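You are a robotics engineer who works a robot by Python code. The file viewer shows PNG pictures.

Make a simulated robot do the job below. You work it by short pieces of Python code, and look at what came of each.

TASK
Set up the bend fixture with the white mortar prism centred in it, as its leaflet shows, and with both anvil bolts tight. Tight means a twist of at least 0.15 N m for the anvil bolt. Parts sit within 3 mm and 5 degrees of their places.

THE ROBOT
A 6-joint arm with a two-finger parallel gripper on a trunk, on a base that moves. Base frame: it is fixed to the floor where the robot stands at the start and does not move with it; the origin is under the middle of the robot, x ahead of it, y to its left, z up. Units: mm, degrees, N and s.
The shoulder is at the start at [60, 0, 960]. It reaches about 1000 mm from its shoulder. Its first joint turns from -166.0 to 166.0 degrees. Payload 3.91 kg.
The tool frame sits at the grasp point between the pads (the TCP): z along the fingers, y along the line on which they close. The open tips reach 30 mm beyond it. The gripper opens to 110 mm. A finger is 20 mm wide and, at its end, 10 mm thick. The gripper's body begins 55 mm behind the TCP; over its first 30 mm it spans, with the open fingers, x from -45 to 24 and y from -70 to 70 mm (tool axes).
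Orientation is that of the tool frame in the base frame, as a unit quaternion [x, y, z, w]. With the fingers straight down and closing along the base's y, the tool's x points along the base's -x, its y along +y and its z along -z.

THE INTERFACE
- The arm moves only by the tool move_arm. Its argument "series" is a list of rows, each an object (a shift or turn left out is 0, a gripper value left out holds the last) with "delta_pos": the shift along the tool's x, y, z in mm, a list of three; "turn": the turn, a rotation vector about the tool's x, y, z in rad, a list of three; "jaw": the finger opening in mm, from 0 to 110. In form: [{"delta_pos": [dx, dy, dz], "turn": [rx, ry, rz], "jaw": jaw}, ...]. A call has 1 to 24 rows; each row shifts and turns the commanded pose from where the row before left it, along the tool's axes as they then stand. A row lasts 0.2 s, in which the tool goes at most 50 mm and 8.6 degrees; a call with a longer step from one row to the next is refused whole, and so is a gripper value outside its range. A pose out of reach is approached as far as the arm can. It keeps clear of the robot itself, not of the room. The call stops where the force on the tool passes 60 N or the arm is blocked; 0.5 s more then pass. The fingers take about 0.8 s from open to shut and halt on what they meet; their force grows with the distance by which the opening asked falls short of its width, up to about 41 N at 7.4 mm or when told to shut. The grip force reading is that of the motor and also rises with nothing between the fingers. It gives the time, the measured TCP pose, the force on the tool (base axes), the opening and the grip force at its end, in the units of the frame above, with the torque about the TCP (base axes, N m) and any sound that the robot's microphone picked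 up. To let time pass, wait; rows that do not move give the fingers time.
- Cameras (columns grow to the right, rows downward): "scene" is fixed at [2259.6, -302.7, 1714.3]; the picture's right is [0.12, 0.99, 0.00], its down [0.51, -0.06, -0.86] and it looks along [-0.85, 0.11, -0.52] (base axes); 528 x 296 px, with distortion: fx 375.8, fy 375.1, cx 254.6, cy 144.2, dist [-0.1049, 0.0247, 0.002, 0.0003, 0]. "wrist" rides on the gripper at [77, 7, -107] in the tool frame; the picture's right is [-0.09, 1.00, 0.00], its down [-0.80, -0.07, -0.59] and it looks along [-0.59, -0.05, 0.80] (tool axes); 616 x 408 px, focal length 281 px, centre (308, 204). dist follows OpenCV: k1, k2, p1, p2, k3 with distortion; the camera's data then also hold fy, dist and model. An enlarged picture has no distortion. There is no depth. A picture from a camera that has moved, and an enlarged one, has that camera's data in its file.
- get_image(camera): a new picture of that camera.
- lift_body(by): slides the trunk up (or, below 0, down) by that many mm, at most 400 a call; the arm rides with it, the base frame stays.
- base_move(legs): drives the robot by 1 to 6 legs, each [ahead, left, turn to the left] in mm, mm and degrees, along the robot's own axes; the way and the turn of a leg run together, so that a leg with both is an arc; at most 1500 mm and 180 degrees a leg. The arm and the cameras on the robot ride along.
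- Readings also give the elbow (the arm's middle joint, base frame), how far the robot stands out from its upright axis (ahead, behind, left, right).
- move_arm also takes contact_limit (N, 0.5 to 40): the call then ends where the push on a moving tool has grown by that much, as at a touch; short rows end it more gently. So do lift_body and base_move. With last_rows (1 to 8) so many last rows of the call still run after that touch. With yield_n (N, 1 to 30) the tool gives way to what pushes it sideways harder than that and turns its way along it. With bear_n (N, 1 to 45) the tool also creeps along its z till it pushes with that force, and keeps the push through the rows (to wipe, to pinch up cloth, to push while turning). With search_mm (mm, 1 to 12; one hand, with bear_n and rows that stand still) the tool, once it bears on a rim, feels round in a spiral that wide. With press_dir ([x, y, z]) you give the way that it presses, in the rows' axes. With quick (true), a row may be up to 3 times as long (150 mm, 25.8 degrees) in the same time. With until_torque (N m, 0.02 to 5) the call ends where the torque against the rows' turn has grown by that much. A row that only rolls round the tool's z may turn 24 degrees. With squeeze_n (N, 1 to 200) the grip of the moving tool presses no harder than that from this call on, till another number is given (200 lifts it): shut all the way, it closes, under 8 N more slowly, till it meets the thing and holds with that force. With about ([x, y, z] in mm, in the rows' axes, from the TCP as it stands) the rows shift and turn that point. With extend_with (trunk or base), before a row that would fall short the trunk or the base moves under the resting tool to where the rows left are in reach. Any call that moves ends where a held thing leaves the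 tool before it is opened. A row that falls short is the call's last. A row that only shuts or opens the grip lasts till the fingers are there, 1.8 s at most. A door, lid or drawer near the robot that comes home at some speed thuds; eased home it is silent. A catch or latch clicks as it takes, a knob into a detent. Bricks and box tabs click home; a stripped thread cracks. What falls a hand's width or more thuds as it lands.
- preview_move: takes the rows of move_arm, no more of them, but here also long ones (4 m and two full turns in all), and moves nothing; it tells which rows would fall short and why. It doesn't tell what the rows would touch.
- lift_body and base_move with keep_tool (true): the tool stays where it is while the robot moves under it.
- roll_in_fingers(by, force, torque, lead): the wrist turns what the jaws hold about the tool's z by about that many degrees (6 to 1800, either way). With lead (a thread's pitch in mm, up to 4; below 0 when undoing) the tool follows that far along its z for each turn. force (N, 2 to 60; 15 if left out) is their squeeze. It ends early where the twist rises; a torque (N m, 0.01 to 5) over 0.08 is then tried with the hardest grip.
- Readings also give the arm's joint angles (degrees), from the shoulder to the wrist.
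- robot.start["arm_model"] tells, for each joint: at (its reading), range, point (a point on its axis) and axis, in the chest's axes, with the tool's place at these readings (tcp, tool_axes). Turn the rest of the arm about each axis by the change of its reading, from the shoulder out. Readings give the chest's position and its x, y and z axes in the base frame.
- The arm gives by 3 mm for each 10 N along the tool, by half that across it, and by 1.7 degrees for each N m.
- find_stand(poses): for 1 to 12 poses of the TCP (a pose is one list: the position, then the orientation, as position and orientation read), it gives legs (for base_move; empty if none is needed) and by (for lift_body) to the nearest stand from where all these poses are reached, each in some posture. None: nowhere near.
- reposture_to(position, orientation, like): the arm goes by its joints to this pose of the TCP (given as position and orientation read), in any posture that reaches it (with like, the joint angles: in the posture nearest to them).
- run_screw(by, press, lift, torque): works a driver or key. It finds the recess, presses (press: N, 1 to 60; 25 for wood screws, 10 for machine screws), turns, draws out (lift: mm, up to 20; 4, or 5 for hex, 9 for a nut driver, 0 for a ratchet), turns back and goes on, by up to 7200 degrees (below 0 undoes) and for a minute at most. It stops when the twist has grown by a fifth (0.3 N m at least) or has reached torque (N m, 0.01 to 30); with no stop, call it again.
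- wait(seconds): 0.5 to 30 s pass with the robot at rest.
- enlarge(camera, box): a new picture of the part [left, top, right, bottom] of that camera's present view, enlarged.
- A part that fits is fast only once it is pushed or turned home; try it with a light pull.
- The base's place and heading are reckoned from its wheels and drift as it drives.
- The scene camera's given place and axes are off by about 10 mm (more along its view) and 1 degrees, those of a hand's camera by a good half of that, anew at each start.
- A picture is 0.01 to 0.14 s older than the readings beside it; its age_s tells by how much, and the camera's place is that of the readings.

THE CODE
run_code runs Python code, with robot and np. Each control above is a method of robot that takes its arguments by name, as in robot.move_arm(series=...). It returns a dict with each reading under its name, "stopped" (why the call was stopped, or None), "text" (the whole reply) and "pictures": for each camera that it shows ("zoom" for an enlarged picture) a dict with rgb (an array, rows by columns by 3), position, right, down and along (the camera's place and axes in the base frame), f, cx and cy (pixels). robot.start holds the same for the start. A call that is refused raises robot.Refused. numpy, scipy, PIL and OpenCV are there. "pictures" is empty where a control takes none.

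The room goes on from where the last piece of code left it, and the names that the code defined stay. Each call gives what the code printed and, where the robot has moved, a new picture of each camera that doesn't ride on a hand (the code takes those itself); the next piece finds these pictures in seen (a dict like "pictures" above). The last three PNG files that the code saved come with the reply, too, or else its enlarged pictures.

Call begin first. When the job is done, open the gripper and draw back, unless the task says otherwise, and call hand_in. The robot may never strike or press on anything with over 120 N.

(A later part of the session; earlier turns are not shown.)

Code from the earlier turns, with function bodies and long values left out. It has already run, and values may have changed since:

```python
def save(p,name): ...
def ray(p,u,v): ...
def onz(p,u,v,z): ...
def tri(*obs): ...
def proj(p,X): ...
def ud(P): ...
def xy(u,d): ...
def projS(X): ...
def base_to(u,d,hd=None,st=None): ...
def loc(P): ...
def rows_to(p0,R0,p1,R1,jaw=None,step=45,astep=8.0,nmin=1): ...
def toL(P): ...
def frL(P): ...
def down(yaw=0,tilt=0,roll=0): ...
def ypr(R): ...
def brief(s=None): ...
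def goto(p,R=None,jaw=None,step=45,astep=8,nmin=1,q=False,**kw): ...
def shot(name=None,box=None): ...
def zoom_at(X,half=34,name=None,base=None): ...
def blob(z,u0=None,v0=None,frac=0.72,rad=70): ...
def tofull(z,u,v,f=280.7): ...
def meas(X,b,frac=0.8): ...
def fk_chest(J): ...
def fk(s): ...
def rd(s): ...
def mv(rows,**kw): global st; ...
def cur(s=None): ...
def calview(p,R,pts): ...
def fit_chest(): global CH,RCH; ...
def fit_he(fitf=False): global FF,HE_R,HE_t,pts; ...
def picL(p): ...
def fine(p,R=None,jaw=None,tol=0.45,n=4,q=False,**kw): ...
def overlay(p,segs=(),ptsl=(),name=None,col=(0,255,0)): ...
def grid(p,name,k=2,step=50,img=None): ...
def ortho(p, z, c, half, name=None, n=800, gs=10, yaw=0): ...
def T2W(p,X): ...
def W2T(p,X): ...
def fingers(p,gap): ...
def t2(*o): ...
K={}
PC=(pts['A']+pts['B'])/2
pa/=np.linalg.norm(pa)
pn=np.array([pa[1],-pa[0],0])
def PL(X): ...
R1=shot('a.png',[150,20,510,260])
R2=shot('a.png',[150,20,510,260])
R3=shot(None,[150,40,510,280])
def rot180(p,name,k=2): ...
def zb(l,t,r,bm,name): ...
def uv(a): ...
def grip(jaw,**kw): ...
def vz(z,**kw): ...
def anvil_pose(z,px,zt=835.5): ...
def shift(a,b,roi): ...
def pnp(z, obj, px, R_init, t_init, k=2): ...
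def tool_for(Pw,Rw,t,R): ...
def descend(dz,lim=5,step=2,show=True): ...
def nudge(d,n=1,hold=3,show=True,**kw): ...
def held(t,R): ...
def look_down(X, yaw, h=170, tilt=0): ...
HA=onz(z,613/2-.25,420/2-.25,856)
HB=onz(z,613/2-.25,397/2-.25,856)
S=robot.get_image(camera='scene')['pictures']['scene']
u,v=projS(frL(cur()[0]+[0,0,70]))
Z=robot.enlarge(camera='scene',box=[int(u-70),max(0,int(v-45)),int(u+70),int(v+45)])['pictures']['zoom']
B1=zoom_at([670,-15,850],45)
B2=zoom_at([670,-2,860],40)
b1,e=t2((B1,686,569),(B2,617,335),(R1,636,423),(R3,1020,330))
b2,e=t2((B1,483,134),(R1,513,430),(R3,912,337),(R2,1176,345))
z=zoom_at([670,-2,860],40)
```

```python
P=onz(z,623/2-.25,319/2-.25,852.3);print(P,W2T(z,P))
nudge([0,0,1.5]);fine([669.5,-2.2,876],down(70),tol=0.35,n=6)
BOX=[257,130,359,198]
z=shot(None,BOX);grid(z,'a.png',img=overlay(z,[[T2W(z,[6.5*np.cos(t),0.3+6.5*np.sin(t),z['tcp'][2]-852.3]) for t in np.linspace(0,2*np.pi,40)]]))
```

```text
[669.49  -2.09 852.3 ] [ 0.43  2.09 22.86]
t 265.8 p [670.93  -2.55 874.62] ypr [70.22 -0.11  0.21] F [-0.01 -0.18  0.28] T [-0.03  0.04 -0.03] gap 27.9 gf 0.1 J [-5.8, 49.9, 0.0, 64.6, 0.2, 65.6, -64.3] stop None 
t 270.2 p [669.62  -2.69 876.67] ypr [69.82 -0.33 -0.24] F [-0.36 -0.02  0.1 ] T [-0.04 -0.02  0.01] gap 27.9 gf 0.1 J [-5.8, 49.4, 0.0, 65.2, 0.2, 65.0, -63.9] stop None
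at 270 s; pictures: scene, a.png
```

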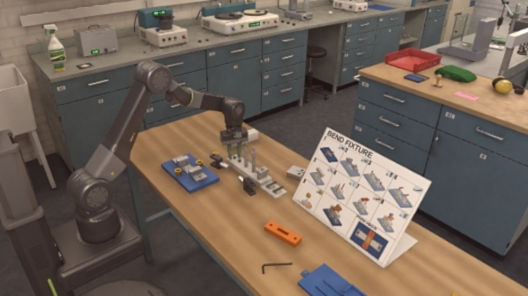

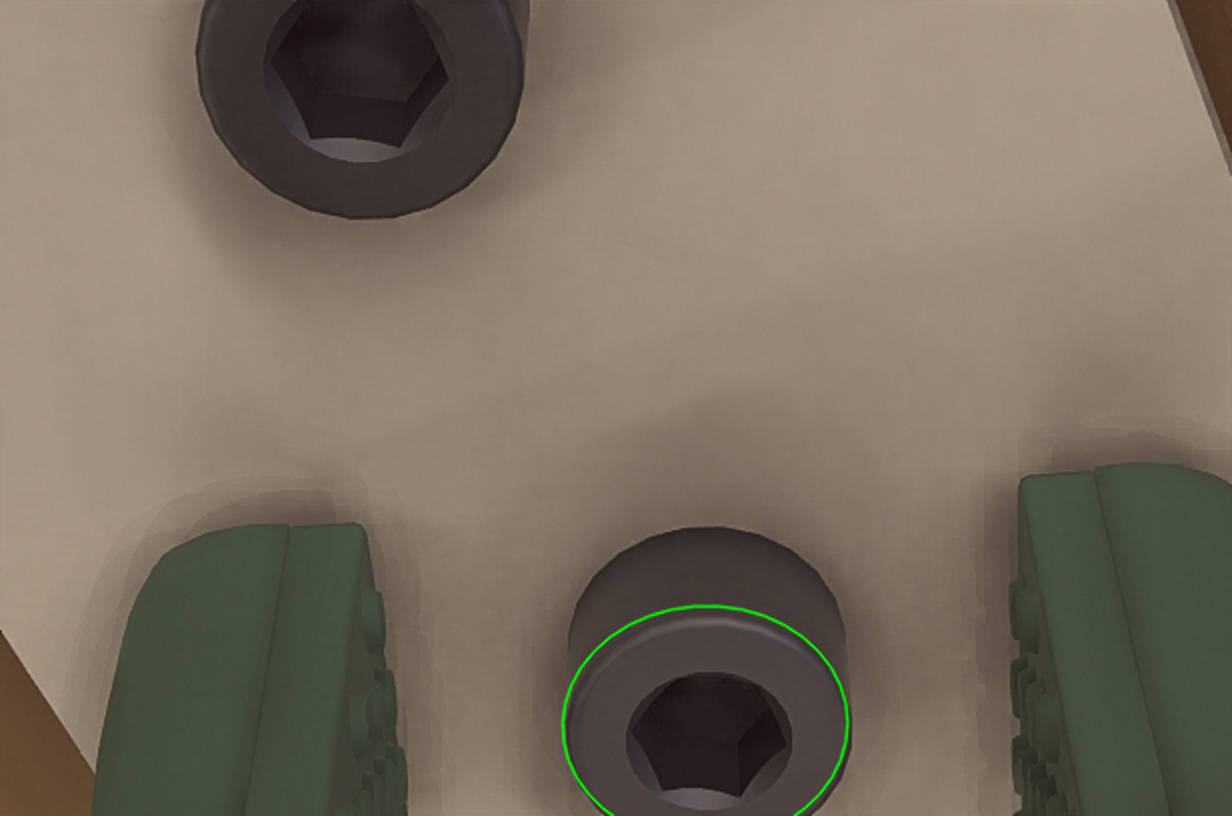

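```python
BOX=[262,150,364,218]
mv([{'delta_pos':[-0.6,0,0.5]},{},{}]);brief()
grip(0,squeeze_n=25);st=robot.wait(seconds=0.6);brief()
def ring(z,r,zt,x=0,y=0.3): return [T2W(z,[x+r*np.cos(t),y+r*np.sin(t),zt]) for t in np.linspace(0,2*np.pi,40)]
G0=shot(None,BOX);grid(G0,'a.png',img=overlay(G0,[ring(G0,6.5,G0['tcp'][2]-852.3)]))
def lift(dz,step=2,lim=6):
    p,R=cur();n=int(np.ceil(abs(dz)/step));d=R.inv().apply([0,0,dz/n])
    mv([{'delta_pos':[float(x) for x in d]} for i in range(n)],contact_limit=lim);brief()
lift(30,2,8)
G1=shot(None,[250,120,370,200]);grid(G1,'b.png')
```

```text
t 270.9 p [669.84  -1.61 875.62] ypr [69.82 -0.33 -0.24] F [-0.06  0.09  0.3 ] T [0.   0.   0.01] gap 27.9 gf 0.1 J [-5.9, 49.5, 0.0, 65.2, 0.2, 64.9, -63.8] stop None 
t 272.5 p [669.32  -2.72 875.1 ] ypr [69.82 -0.2   0.03] F [-0.16 -0.04  0.21] T [ 0.02 -0.    0.03] gap 11.9 gf 22.6 J [-5.8, 49.6, 0.0, 65.1, 0.2, 65.2, -63.9] stop None 
t 273.1 p [669.46  -2.7  876.15] ypr [69.82 -0.24 -0.06] F [ 0.1  -0.3  -0.41] T [-0.01  0.01  0.02] gap 11.9 gf 22.3 J [-5.8, 49.5, 0.0, 65.1, 0.2, 65.2, -63.9] stop None 
t 276.4 p [669.97  -1.92 905.97] ypr [69.86 -0.16 -0.1 ] F [-0.57  0.22 -0.4 ] T [-0.03  0.01 -0.02] gap 11.9 gf 23.4 J [-5.9, 47.5, 0.0, 63.5, 0.1, 68.8, -63.8] stop None
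at 276 s; pictures: scene, a.png, b.png
```

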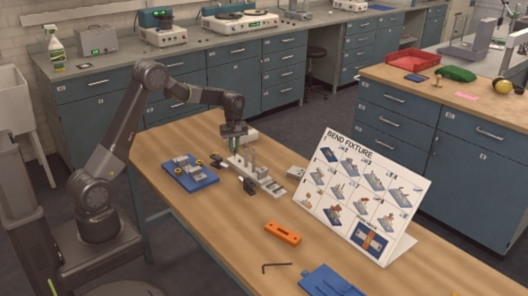

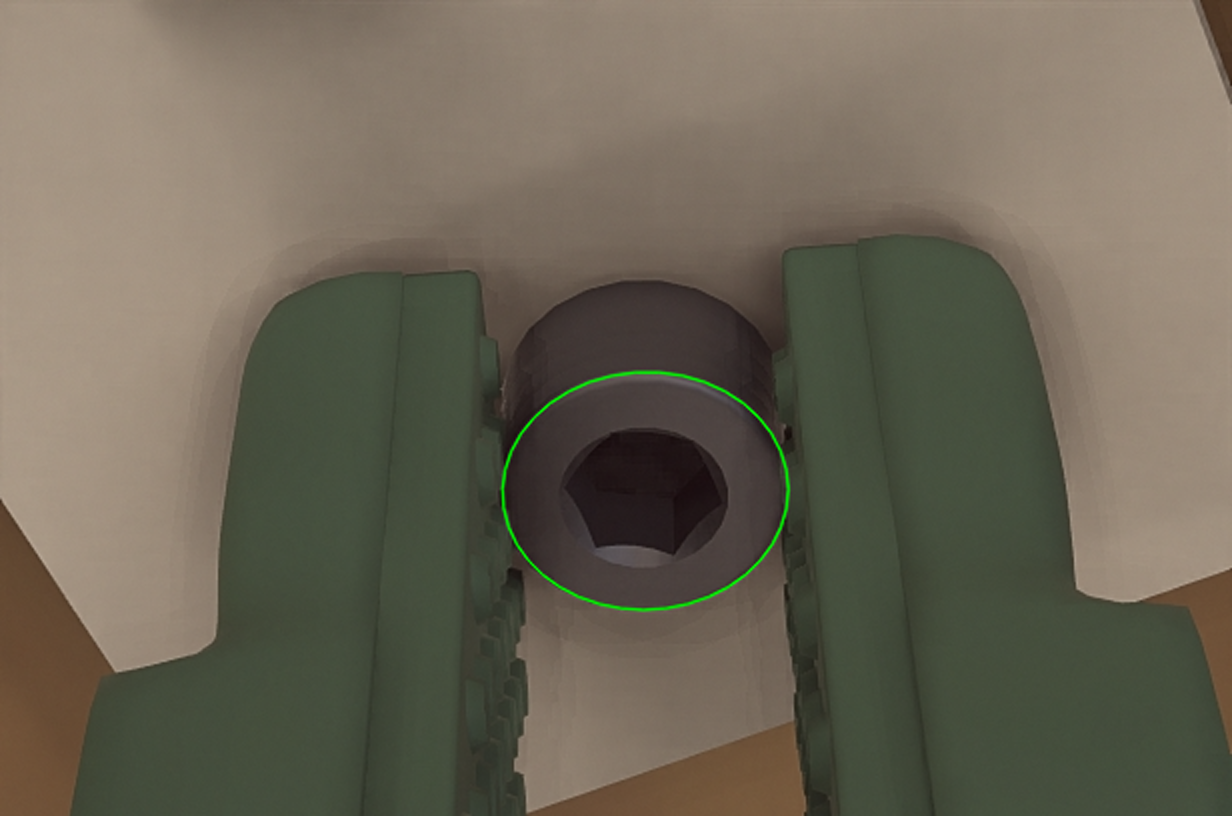

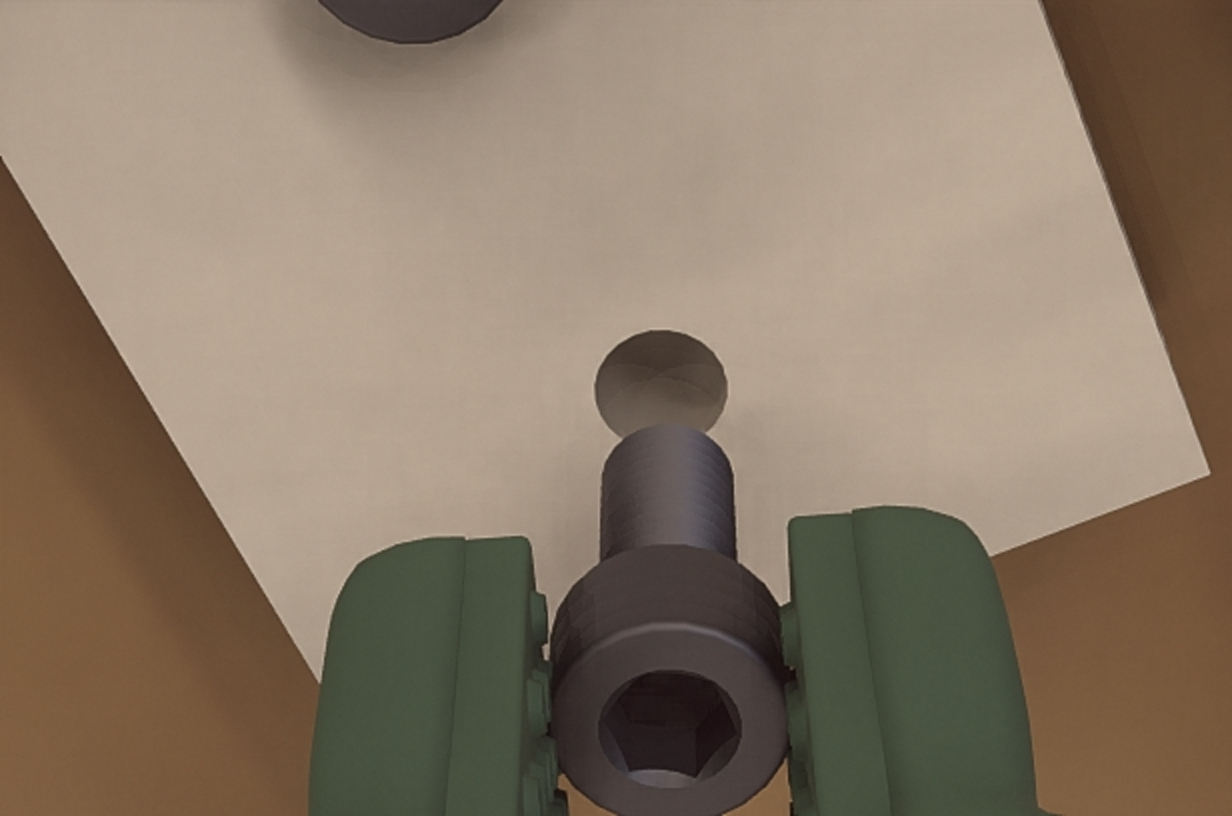

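```python
grid(G1,'a.png',img=overlay(G1,[ring(G1,6.5,23.7),ring(G1,6.5,31.7),ring(G1,4,51.7)]))
vz(1030,step=20)
goto([HA[0],HA[1],1000],down(70),step=30);goto([HA[0],HA[1],925],down(70),step=20);fine([HA[0],HA[1]-0.3,918],down(70))
z=shot(None,[250,120,370,200]);grid(z,'b.png',img=overlay(z,[ring(z,4,51.7),ring(z,4.5,z['tcp'][2]-856)],[HA]))
```

```text
t 278.2 p [ 668.97   -2.03 1031.44] ypr [69.79 -0.17 -0.1 ] F [-0.77 -0.13 -0.2 ] T [ 0.04  0.02 -0.01] gap 11.9 gf 23.0 J [-5.9, 41.2, 0.0, 53.5, 0.1, 85.1, -63.7] stop None 
t 280.2 p [470.09 -44.06 998.32] ypr [69.83 -0.2   0.02] F [ 0.17 -0.1   0.  ] T [ 0.02 -0.02 -0.03] gap 11.9 gf 23.3 J [-2.9, 18.2, 0.0, 93.6, 0.2, 68.1, -66.8] stop None 
t 281.6 p [468.12 -39.1  924.89] ypr [70.31 -0.   -0.39] F [-0.47  0.39 -0.7 ] T [-0.01 -0.    0.01] gap 11.9 gf 23.3 J [-3.8, 23.9, 0.0, 100.2, -0.2, 55.5, -66.2] stop None 
t 283.9 p [470.22 -40.89 917.84] ypr [70.14 -0.07  0.07] F [-0.26  0.15 -0.5 ] T [-0.01 -0.02  0.  ] gap 11.9 gf 23.0 J [-3.4, 25.0, 0.0, 100.0, 0.1, 55.0, -66.6] stop None
at 284 s; pictures: scene, a.png, b.png
```

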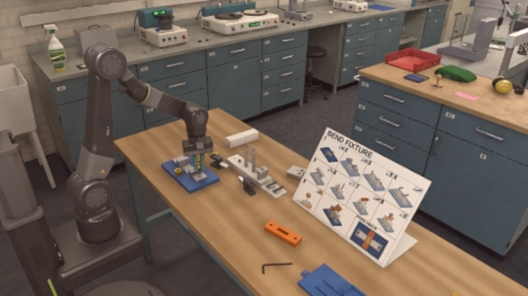

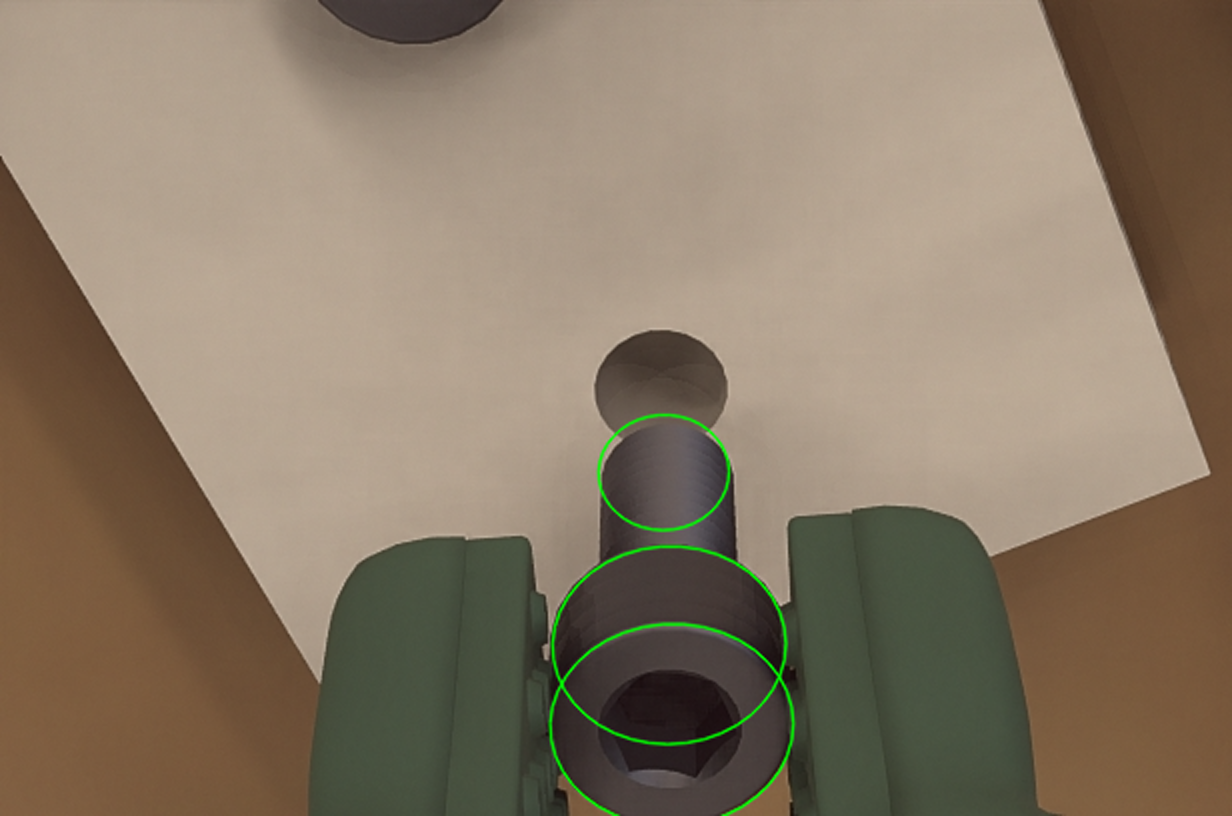

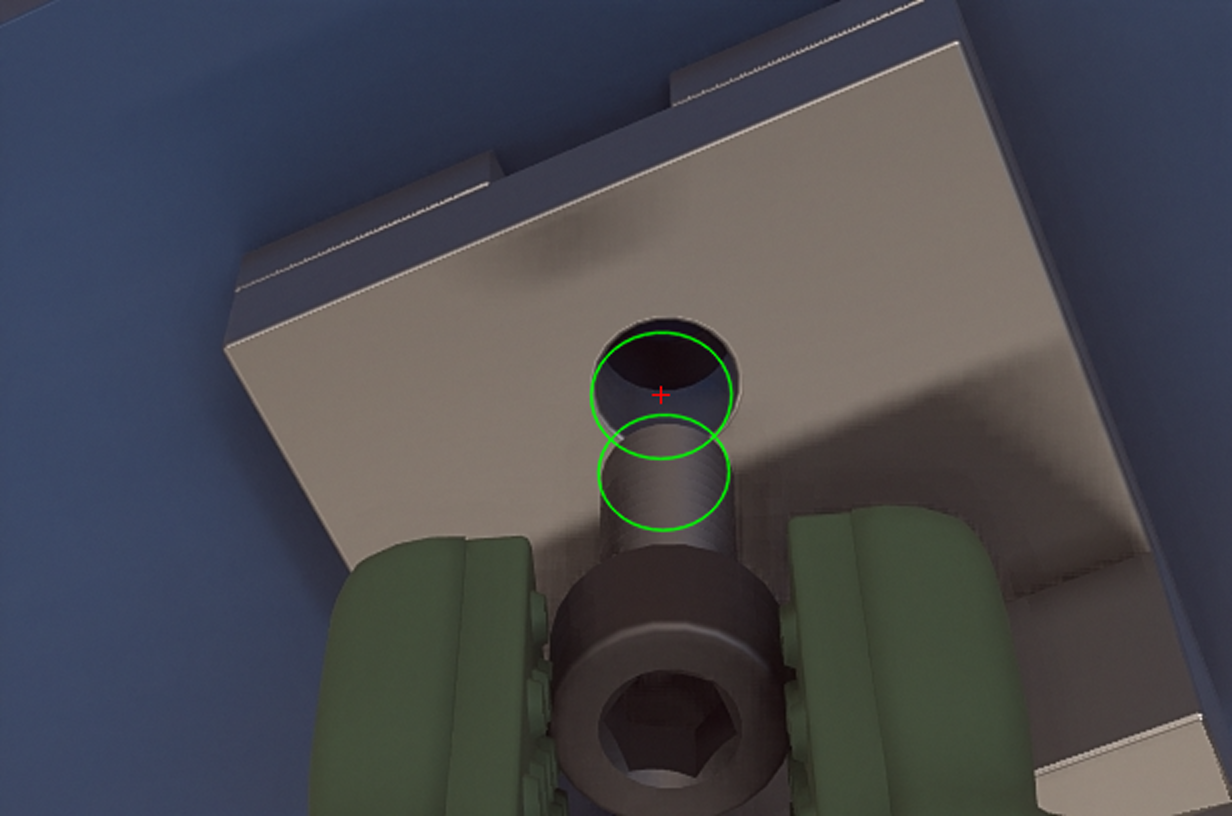

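```python
H=onz(z,666/2-.25,384/2-.25,856);print(H,W2T(z,H))
off=down(70).apply([0,0.4,0])
fine(np.r_[H[:2],910.5]-off,down(70),tol=0.35,n=6,step=4)
z=shot(None,[262,140,364,208]);grid(z,'b.png',img=overlay(z,[ring(z,4.8,z['tcp'][2]-856,0,0.4)],[H]))
```

```text
[469.24 -41.34 856.  ] [ 0.83  0.69 61.84]
t 287.4 p [469.91 -41.61 910.87] ypr [70.14 -0.15 -0.11] F [-0.01  0.58 -0.4 ] T [ 0.01  0.   -0.01] gap 11.9 gf 22.8 J [-3.3, 25.6, 0.0, 100.6, 0.1, 53.6, -66.7] stop None
at 287 s; pictures: scene, b.png
```

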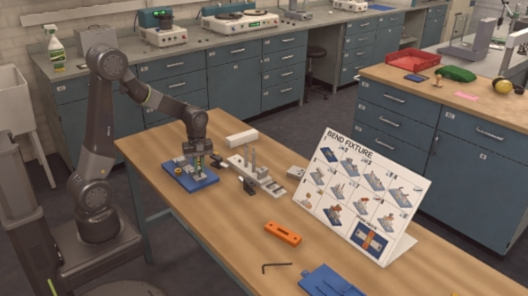

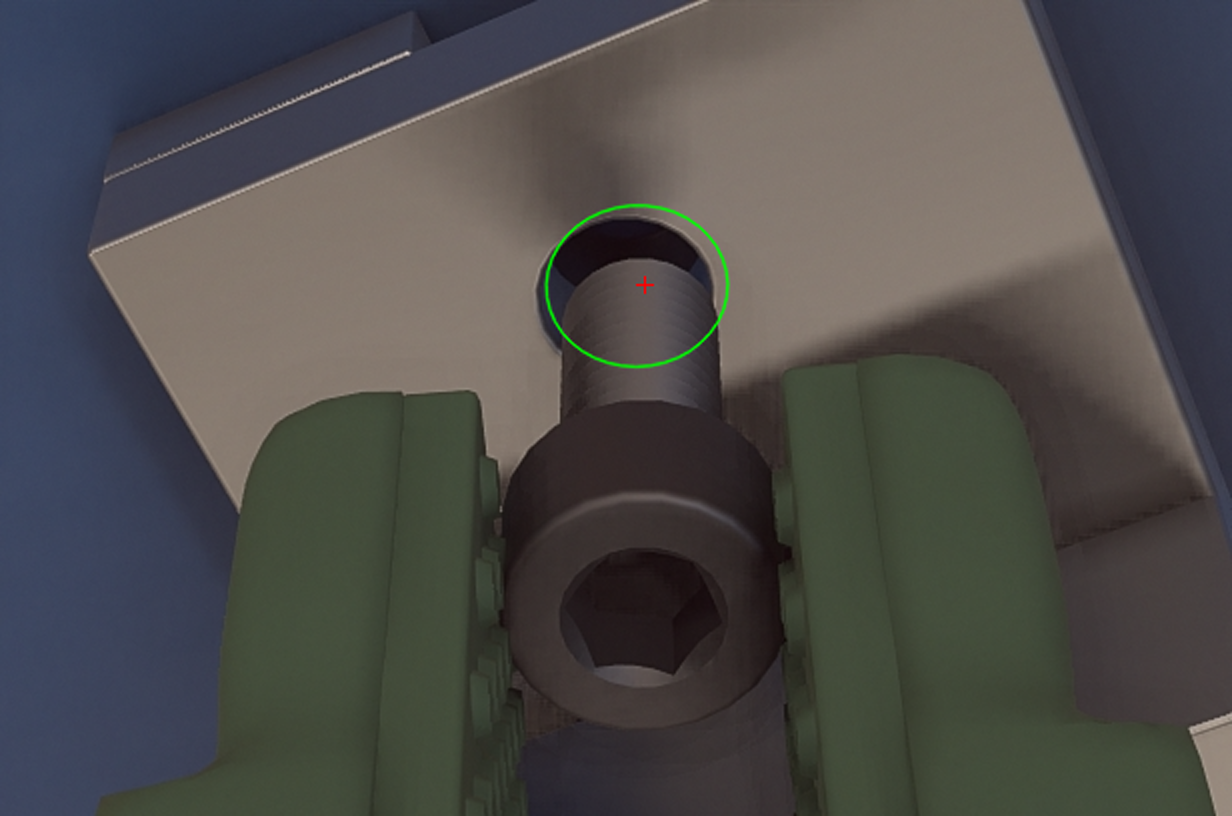

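```python
mv([{'delta_pos':[-0.4,-0.5,0]},{}])
descend(20,lim=3,step=1);mv([{},{},{}]);brief()
z=shot(None,[262,140,364,208]);grid(z,'b.png',img=overlay(z,[ring(z,4.8,z['tcp'][2]-856,0,0.4)]))
```

```text
STOPPED: stopped in row 20: the force on the tool changed by as much as was asked; the commanded pose now lies on the row's line, as far along as the tool got
t 292.7 p [470.14 -40.63 890.48] ypr [70.17 -0.17  0.01] F [-0.49  2.72 -0.2 ] T [ 0.01  0.01 -0.01] gap 11.9 gf 22.8 J [-3.4, 27.8, 0.0, 101.7, 0.2, 50.4, -66.7] stop stopped in row 20: the force on the tool changed by as much as was asked; the commanded pose now lies on the row's line, as far along as the tool got 
t 293.4 p [470.14 -40.63 890.48] ypr [70.07 -0.17  0.01] F [-0.62  2.66 -0.28] T [ 0.04 -0.01  0.01] gap 11.9 gf 22.0 J [-3.4, 27.8, 0.0, 101.7, 0.2, 50.4, -66.6] stop None
at 293 s; pictures: scene, b.png
```

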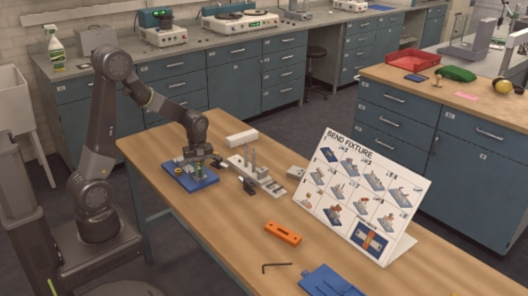

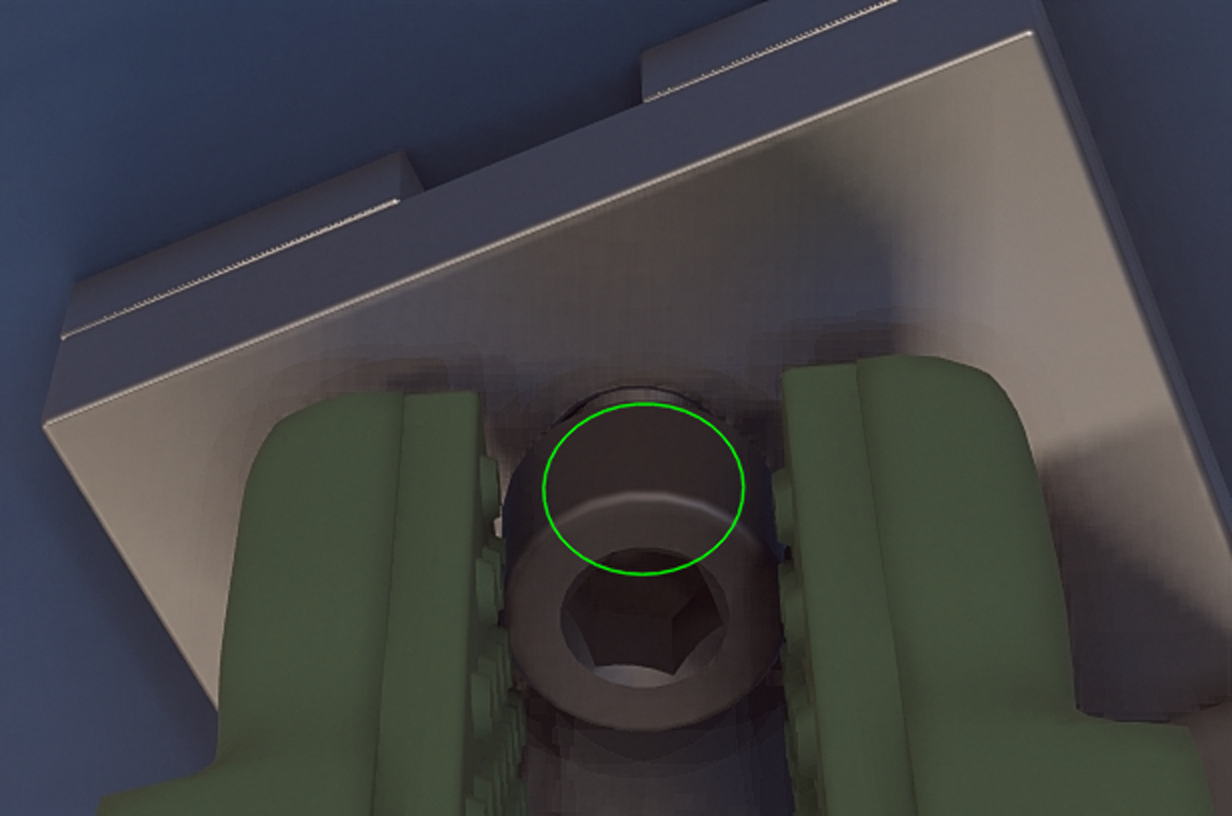

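```python
nudge([-0.1,0.4,0])
for i in range(5):
    nudge([0,0,-0.5])
    if st['mean force'][2]>2: break
z=shot(None,[262,140,364,208]);grid(z,'b.png',img=overlay(z,[ring(z,4.8,z['tcp'][2]-856,0,0.4)]))
```

```text
t 294.3 p [470.5  -40.6  890.48] ypr [70.07 -0.21 -0.08] F [-1.19  2.84 -0.54] T [ 0.04 -0.05  0.02] gap 11.9 gf 22.5 J [-3.4, 27.8, 0.0, 101.7, 0.2, 50.3, -66.6] stop None 
t 295.2 p [470.31 -40.19 890.84] ypr [70.14 -0.18 -0.2 ] F [ 1.26 -0.13  1.58] T [-0.03 -0.03 -0.02] gap 11.9 gf 22.6 J [-3.5, 27.7, 0.0, 101.8, 0.1, 50.2, -66.5] stop None 
t 296.1 p [470.19 -40.2  890.14] ypr [70.14 -0.14 -0.11] F [2.45 0.19 4.06] T [-0.02 -0.02  0.  ] gap 11.9 gf 22.7 J [-3.5, 27.8, 0.0, 101.8, 0.1, 50.2, -66.5] stop None
at 296 s; pictures: scene, b.png
```

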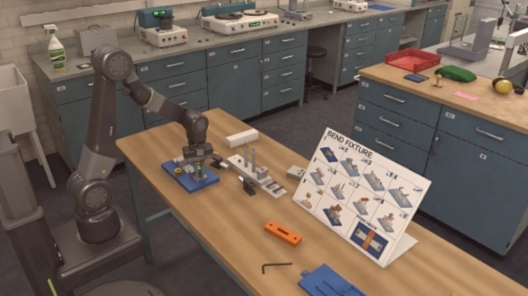

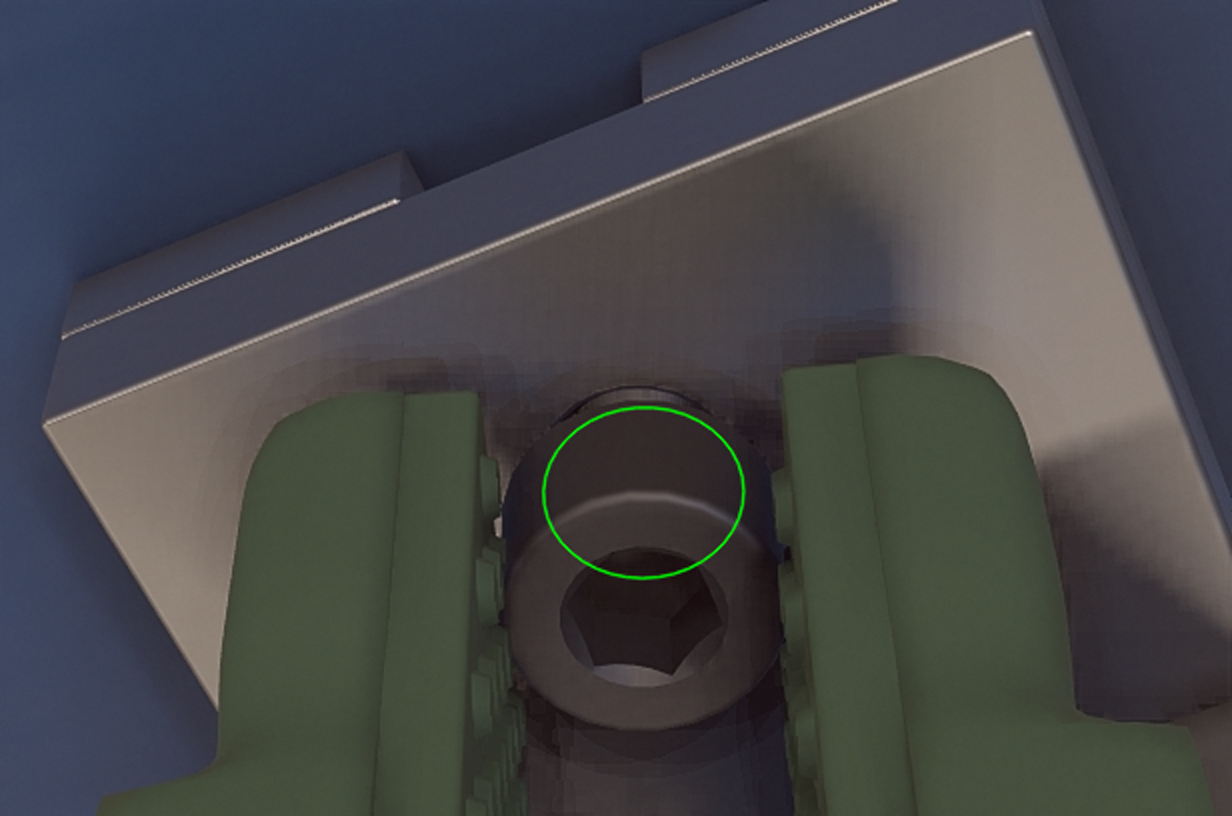

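```python
def roll(**kw):
    global st
    st=robot.roll_in_fingers(**kw);print([l for l in st['text'].split('\n') if not l.split(':')[0] in ('position','orientation','elbow','chest position','chest axes','stands out','robot x, y, heading','trunk travel left (down, up)','contact_force','time','joint angles','finger_gap','grasp_force')]);brief()
roll(by=360,force=15,lead=1.25)
z=shot(None,[262,140,364,208]);grid(z,'b.png',img=overlay(z,[ring(z,6.5,z['tcp'][2]-864,0,0.3)]))
```

```text
['mean force: [-0.46, 0.28, -0.06]', 'wrist_torque: [0.02, -0.03, 0.0]', 'fingers rolled: 360.0', 'strokes: 3']
t 313.6 p [469.32 -41.27 890.07] ypr [-109.5     0.11    0.24] F [ 0.47  0.26 -0.06] T [-0.04 -0.    0.  ] gap 20.2 gf 0.0 J [-3.4, 27.7, 0.0, 102.0, 0.0, 50.0, 113.1] stop None
at 314 s; pictures: scene, b.png
```

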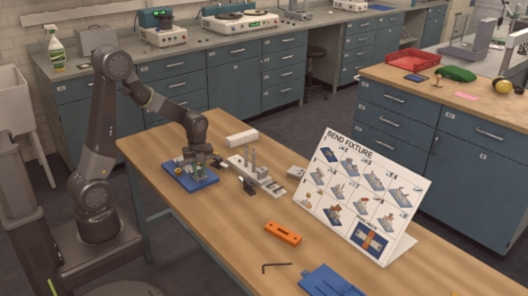

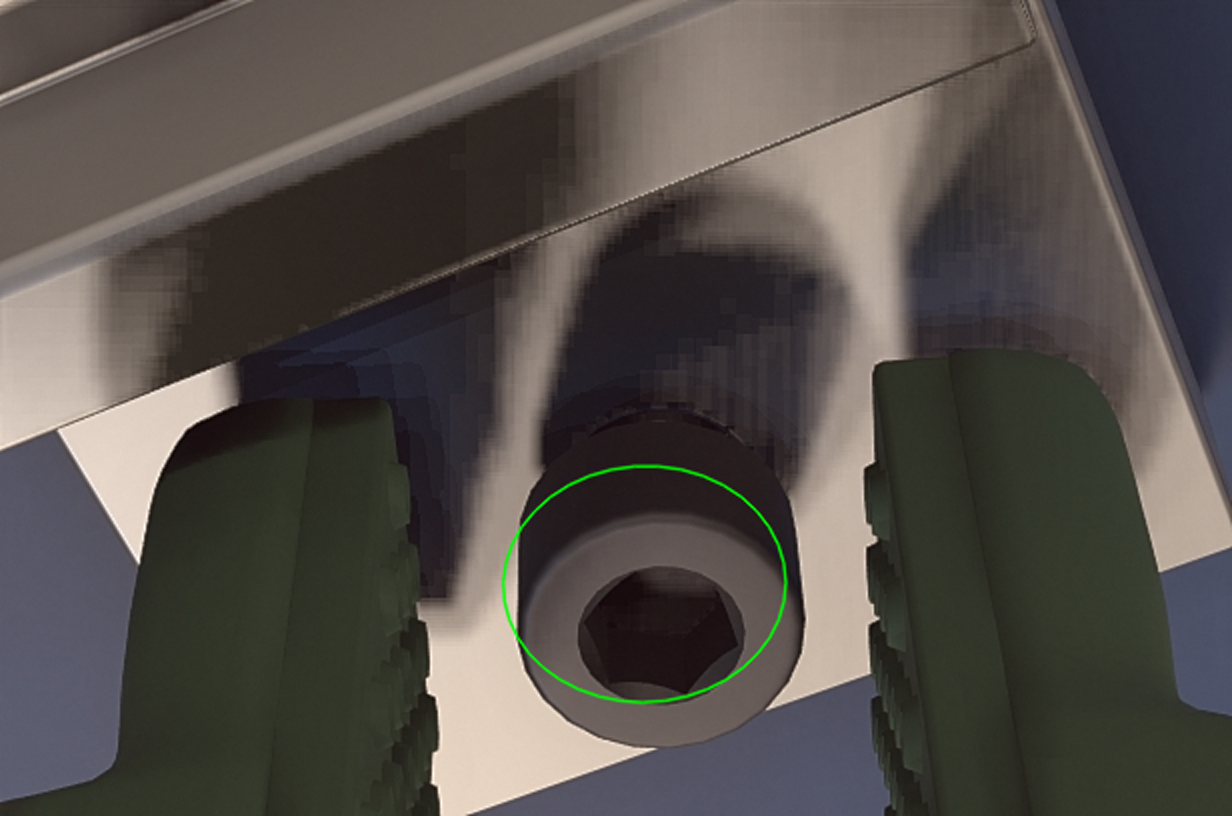

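```python
za=z
def spin(deg,**kw):
    n=int(np.ceil(abs(deg)/15));mv([{'turn':[0,0,float(np.radians(deg/n))]} for i in range(n)]+[{}],**kw);brief()
lift(26,5,6)
za2=shot(None,[262,110,364,178]);grid(za2,'a.png')
spin(-180)
zb2=shot(None,[262,110,364,178]);grid(zb2,'b.png')
```

```text
t 315.3 p [470.73 -42.6  917.47] ypr [-109.6     0.11    0.24] F [ 0.43  0.33 -0.5 ] T [0. 0. 0.] gap 20.2 gf 0.0 J [-3.2, 25.0, 0.0, 100.1, 0.0, 54.6, 113.0] stop None 
t 318.4 p [469.35 -40.12 914.78] ypr [70.16  0.08  0.01] F [0.44 0.55 0.  ] T [ 0.02 -0.    0.  ] gap 20.2 gf 0.0 J [-3.6, 25.2, 0.0, 100.4, -0.1, 54.4, -66.3] stop None
at 318 s; pictures: scene, a.png, b.png
```

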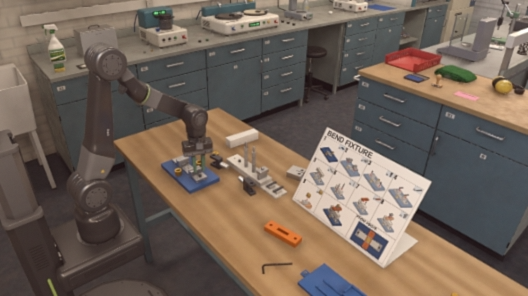

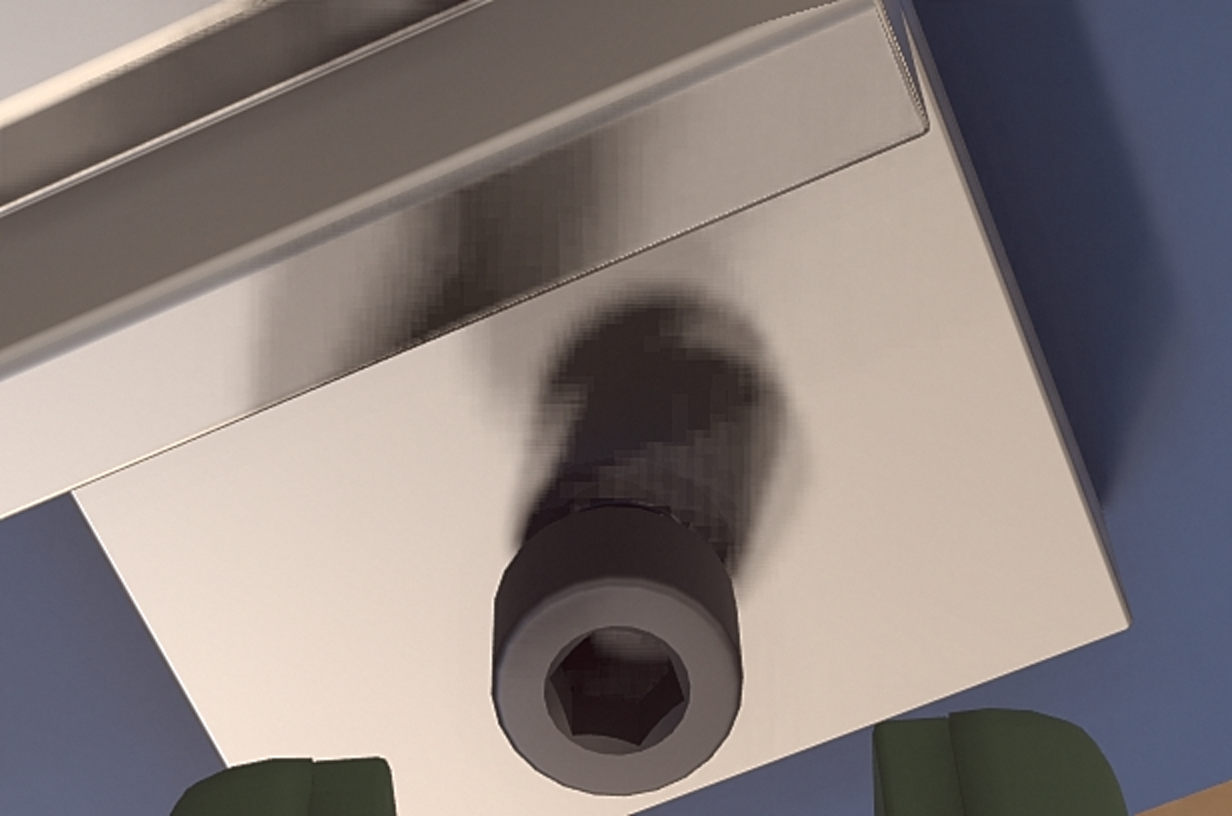

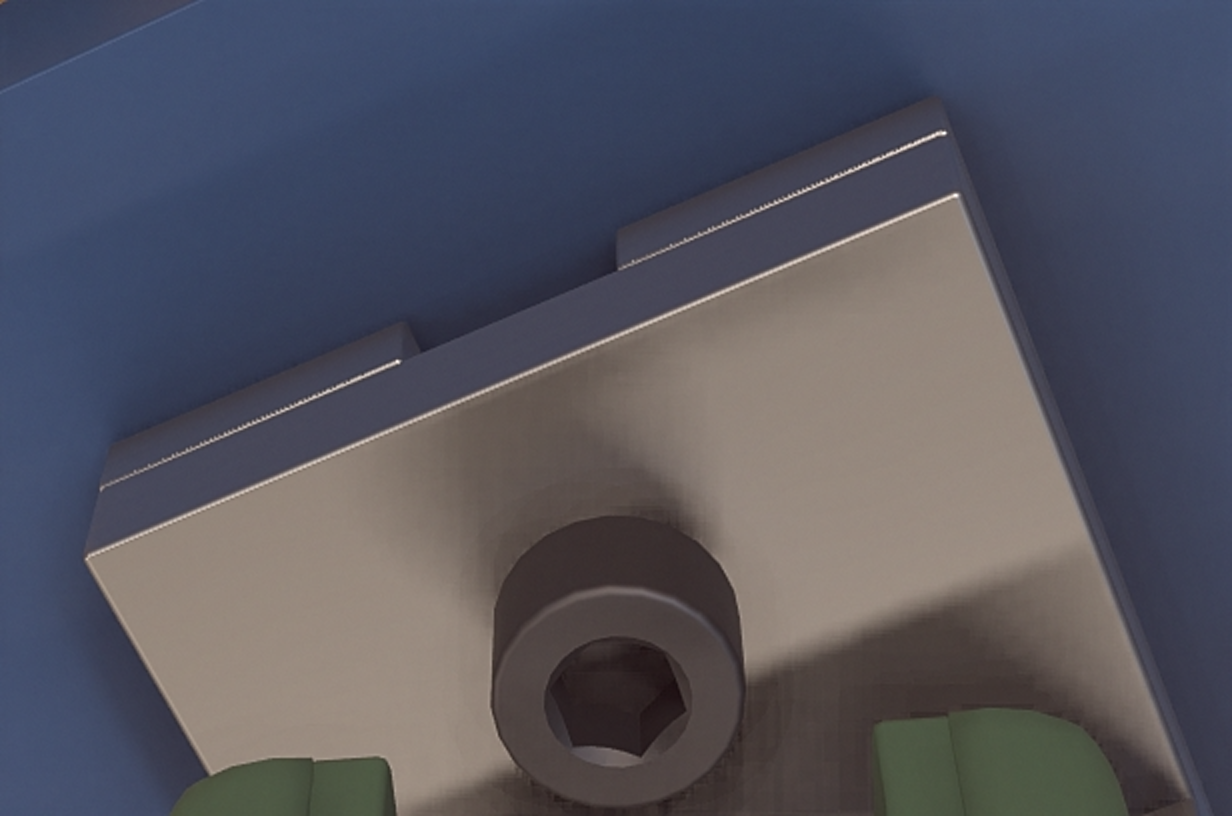

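```python
Xh,e=t2((za2,617,690),(zb2,618,702));print(Xh,e)
Xc,e=t2((za2,1130,627),(zb2,86,558));print(Xc,e)
print(Xh[2]-Xc[2]-8)
```

```text
[469.96 -41.74 867.87] [0.55, 0.55]
[494.71 -55.52 856.46] [0.6, 0.6]
3.416499835684931
at 318 s; pictures: none, as the robot has not moved
```

```python
goto([470,-41.6,896],down(70),step=6,contact_limit=4);fine([470,-41.6,891.3],down(70),tol=0.35,n=6,step=3)
roll(by=1440,force=15,lead=1.25,torque=0.25)
z=shot(None,[262,140,364,208]);grid(z,'b.png',img=overlay(z,[ring(z,6.5,z['tcp'][2]-864.4,0,0.3)]))
```

```text
t 319.6 p [469.26 -41.94 895.03] ypr [70.    0.05  0.13] F [ 0.24 -0.37  0.3 ] T [ 0.01  0.   -0.02] gap 20.2 gf 0.0 J [-3.3, 27.3, 0.0, 101.5, 0.0, 51.3, -66.5] stop None 
t 321.1 p [470.17 -41.45 891.45] ypr [70.07  0.04 -0.08] F [ 0.59 -0.58 -0.7 ] T [-0.   -0.02 -0.01] gap 20.2 gf 0.1 J [-3.4, 27.7, 0.0, 101.7, -0.1, 50.5, -66.4] stop None 
['mean force: [0.18, -0.03, -0.4]', 'wrist_torque: [0.01, -0.02, 0.0]', 'fingers rolled: 1120.0', 'strokes: 7']
t 380.9 p [469.36 -41.94 888.67] ypr [-151.      0.15    0.06] F [-0.12 -0.14 -0.4 ] T [-0.02  0.    0.  ] gap 21.0 gf 0.1 J [-3.3, 27.9, 0.0, 102.0, 0.0, 49.9, 154.5] stop None
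at 381 s; pictures: scene, b.png
```

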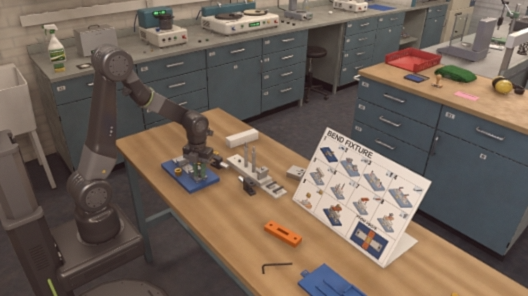

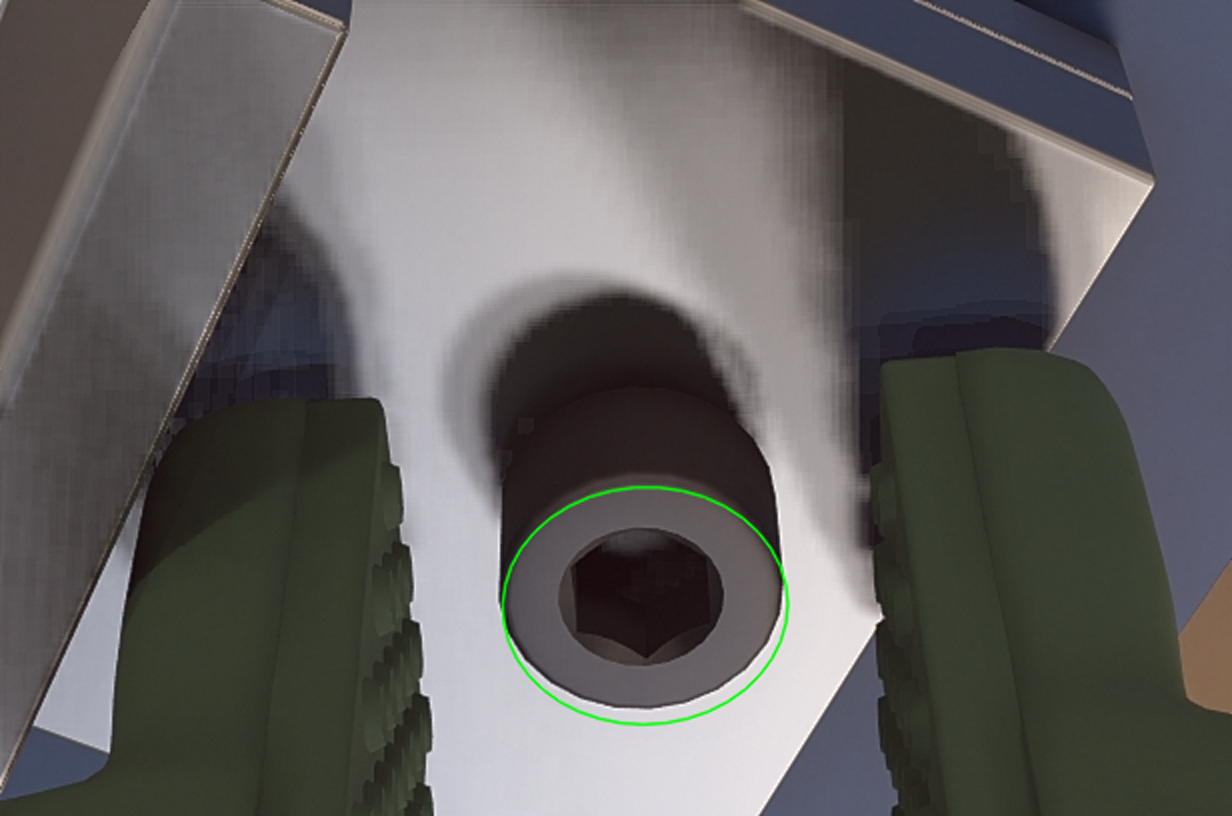

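```python
print(st['text'])
roll(by=360,force=15,lead=1.25,torque=0.25)
print(st['text'])
z=shot(None,[262,140,364,208]);grid(z,'b.png',img=overlay(z,[ring(z,6.5,z['tcp'][2]-864.4,0,0.3)]))
```

```text
time: 380.9
position: [1012.3, -354.1, 889.1]
orientation: [0.264, 0.965, 0.0, -0.001]
contact_force: [0.6, -0.6, 0.3]
mean force: [0.18, -0.03, -0.4]
wrist_torque: [0.01, -0.02, 0.0]
finger_gap: 21.0
grasp_force: 0.1
joint angles: [-3.3, 27.9, 0.0, 102.0, 0.0, 49.9, 154.5]
elbow: [1092.2, -596.2, 1365.5]
trunk travel left (down, up): [-375.0, 165.0]
robot x, y, heading: [1213.0, -781.0, 120.4]
stands out: [563.0, 280.0, 280.0, 280.0]
chest position: [1213.0, -776.5, 959.5]
chest axes: [[-0.5093, 0.8606, -0.0008], [-0.8606, -0.5093, 0.0], [-0.0004, 0.0007, 1.0]]
fingers rolled: 1120.0
strokes: 7
['wrist_torque: [-0.03, -0.04, -0.01]', 'stopped: the force on the tool changed by as much as was asked; the commanded pose is now the measured one', 'fingers rolled: 170.0', 'strokes: 2']
t 428.8 p [469.02 -40.8  904.35] ypr [40.56 -0.33  0.66] F [ 0.52 -0.3   1.  ] T [-0.02  0.05 -0.01] gap 109.8 gf 0.2 J [-3.1, 26.3, 0.0, 100.8, 0.9, 53.0, -37.8] stop the force on the tool changed by as much as was asked; the commanded pose is now the measured one 
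time: 428.8
position: [1012.1, -355.0, 903.3]
orientation: [0.986, -0.165, -0.004, 0.005]
contact_force: [0.0, 0.6, 1.0]
wrist_torque: [-0.03, -0.04, -0.01]
finger_gap: 109.8
grasp_force: 0.2
joint angles: [-3.1, 26.3, 0.0, 100.8, 0.9, 53.0, -37.8]
elbow: [1101.1, -600.9, 1367.3]
trunk travel left (down, up): [-375.0, 165.0]
robot x, y, heading: [1211.3, -774.8, 120.3]
stands out: [520.0, 280.0, 280.0, 280.0]
chest position: [1213.5, -776.0, 960.6]
chest axes: [[-0.5081, 0.8613, -0.0008], [-0.8613, -0.5081, 0.0], [-0.0004, 0.0007, 1.0]]
stopped: the force on the tool changed by as much as was asked; the commanded pose is now the measured one
fingers rolled: 170.0
strokes: 2
at 429 s; pictures: scene, b.png
```

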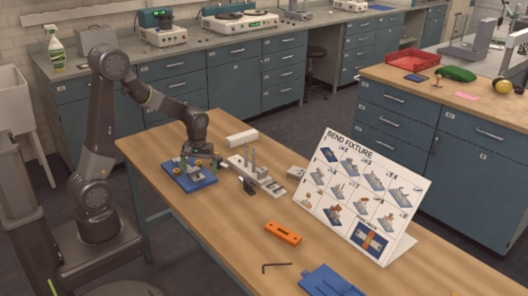

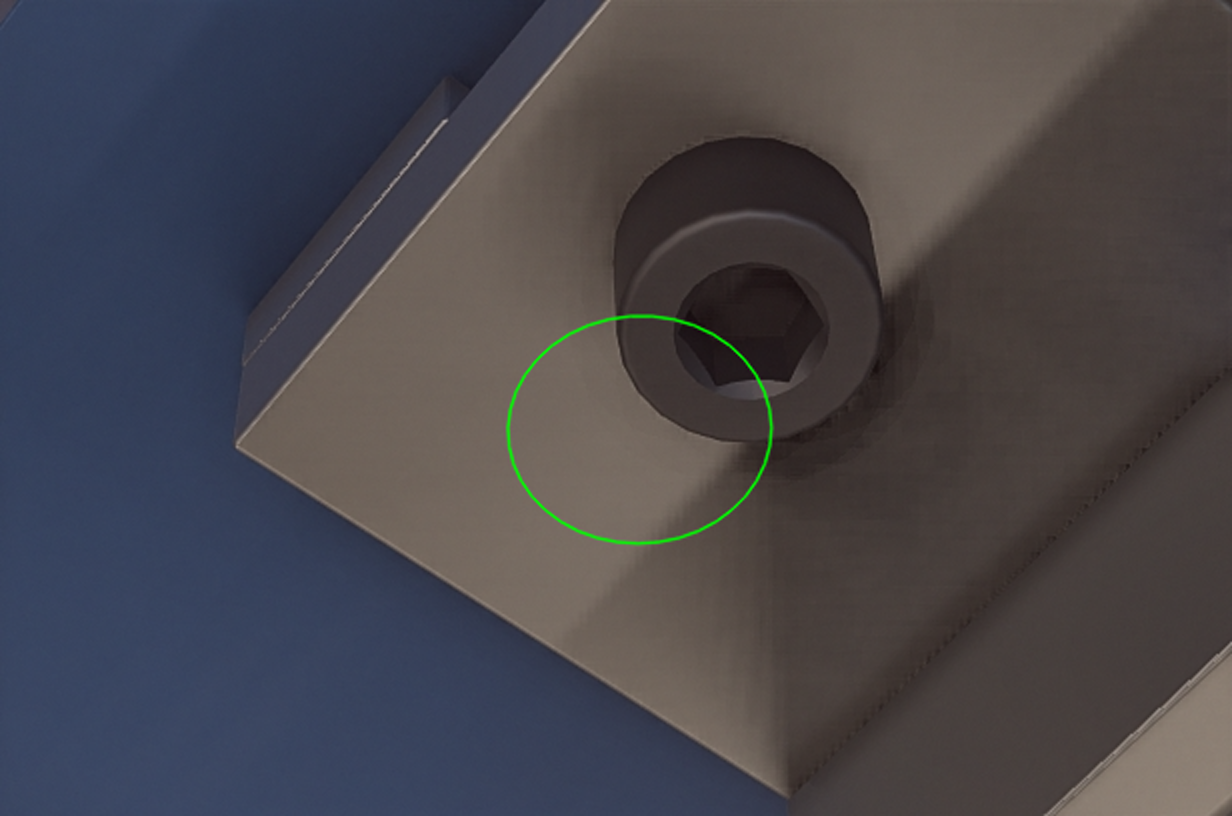

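```python
lift(50,10,6)
goto([455,30,965],down(0));mv([{},{}]);brief()
def plate_model():
    L=lambda x,y,z:np.r_[(PC+x*pn+y*pa)[:2],z]
    segs=[[L(x,y,842.2) for x,y in((-70,-120),(70,-120),(70,120),(-70,120),(-70,-120))]]
    for s in(-1,1):
        segs.append([L(x,s*y,876) for x,y in((-25,37.5),(25,37.5),(25,61.5),(-25,61.5),(-25,37.5))])
        segs.append([L(x,s*y,856.2) for x,y in((-25,61.5),(-25,99.5),(25,99.5),(25,61.5))])
        segs.append([L(s*50+14*np.cos(t),14*np.sin(t),862.5) for t in np.linspace(0,2*np.pi,30)])
    return segs
z=shot(None,[100,10,530,295]);grid(z,'a.png',img=overlay(z,plate_model(),[K['rk1'],K['bolt2']]))
zz=z
Z=robot.enlarge(camera='scene',box=[155,150,243,210])['pictures']['zoom'];grid(Z,'b.png')
```

```text
t 431.3 p [469.55 -39.76 953.81] ypr [40.66 -0.34  0.52] F [ 0.07 -0.27  0.2 ] T [ 0.   -0.01  0.02] gap 109.8 gf 0.1 J [-3.3, 21.6, 0.0, 97.4, 0.7, 61.0, -37.5] stop None 
t 433.0 p [453.47  28.4  964.43] ypr [-0.1  -0.   -0.17] F [-0.31  0.07 -0.6 ] T [-0.04  0.03 -0.02] gap 109.8 gf 0.0 J [-13.9, 18.7, 0.0, 99.4, -0.2, 61.9, 14.3] stop None 
t 433.4 p [453.34  28.69 964.33] ypr [ 0.05  0.02 -0.08] F [-0.39 -0.56 -0.28] T [-0.02 -0.03 -0.01] gap 109.8 gf 0.1 J [-13.9, 18.7, 0.0, 99.4, -0.1, 61.9, 14.1] stop None
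at 433 s; pictures: scene, a.png, b.png
```

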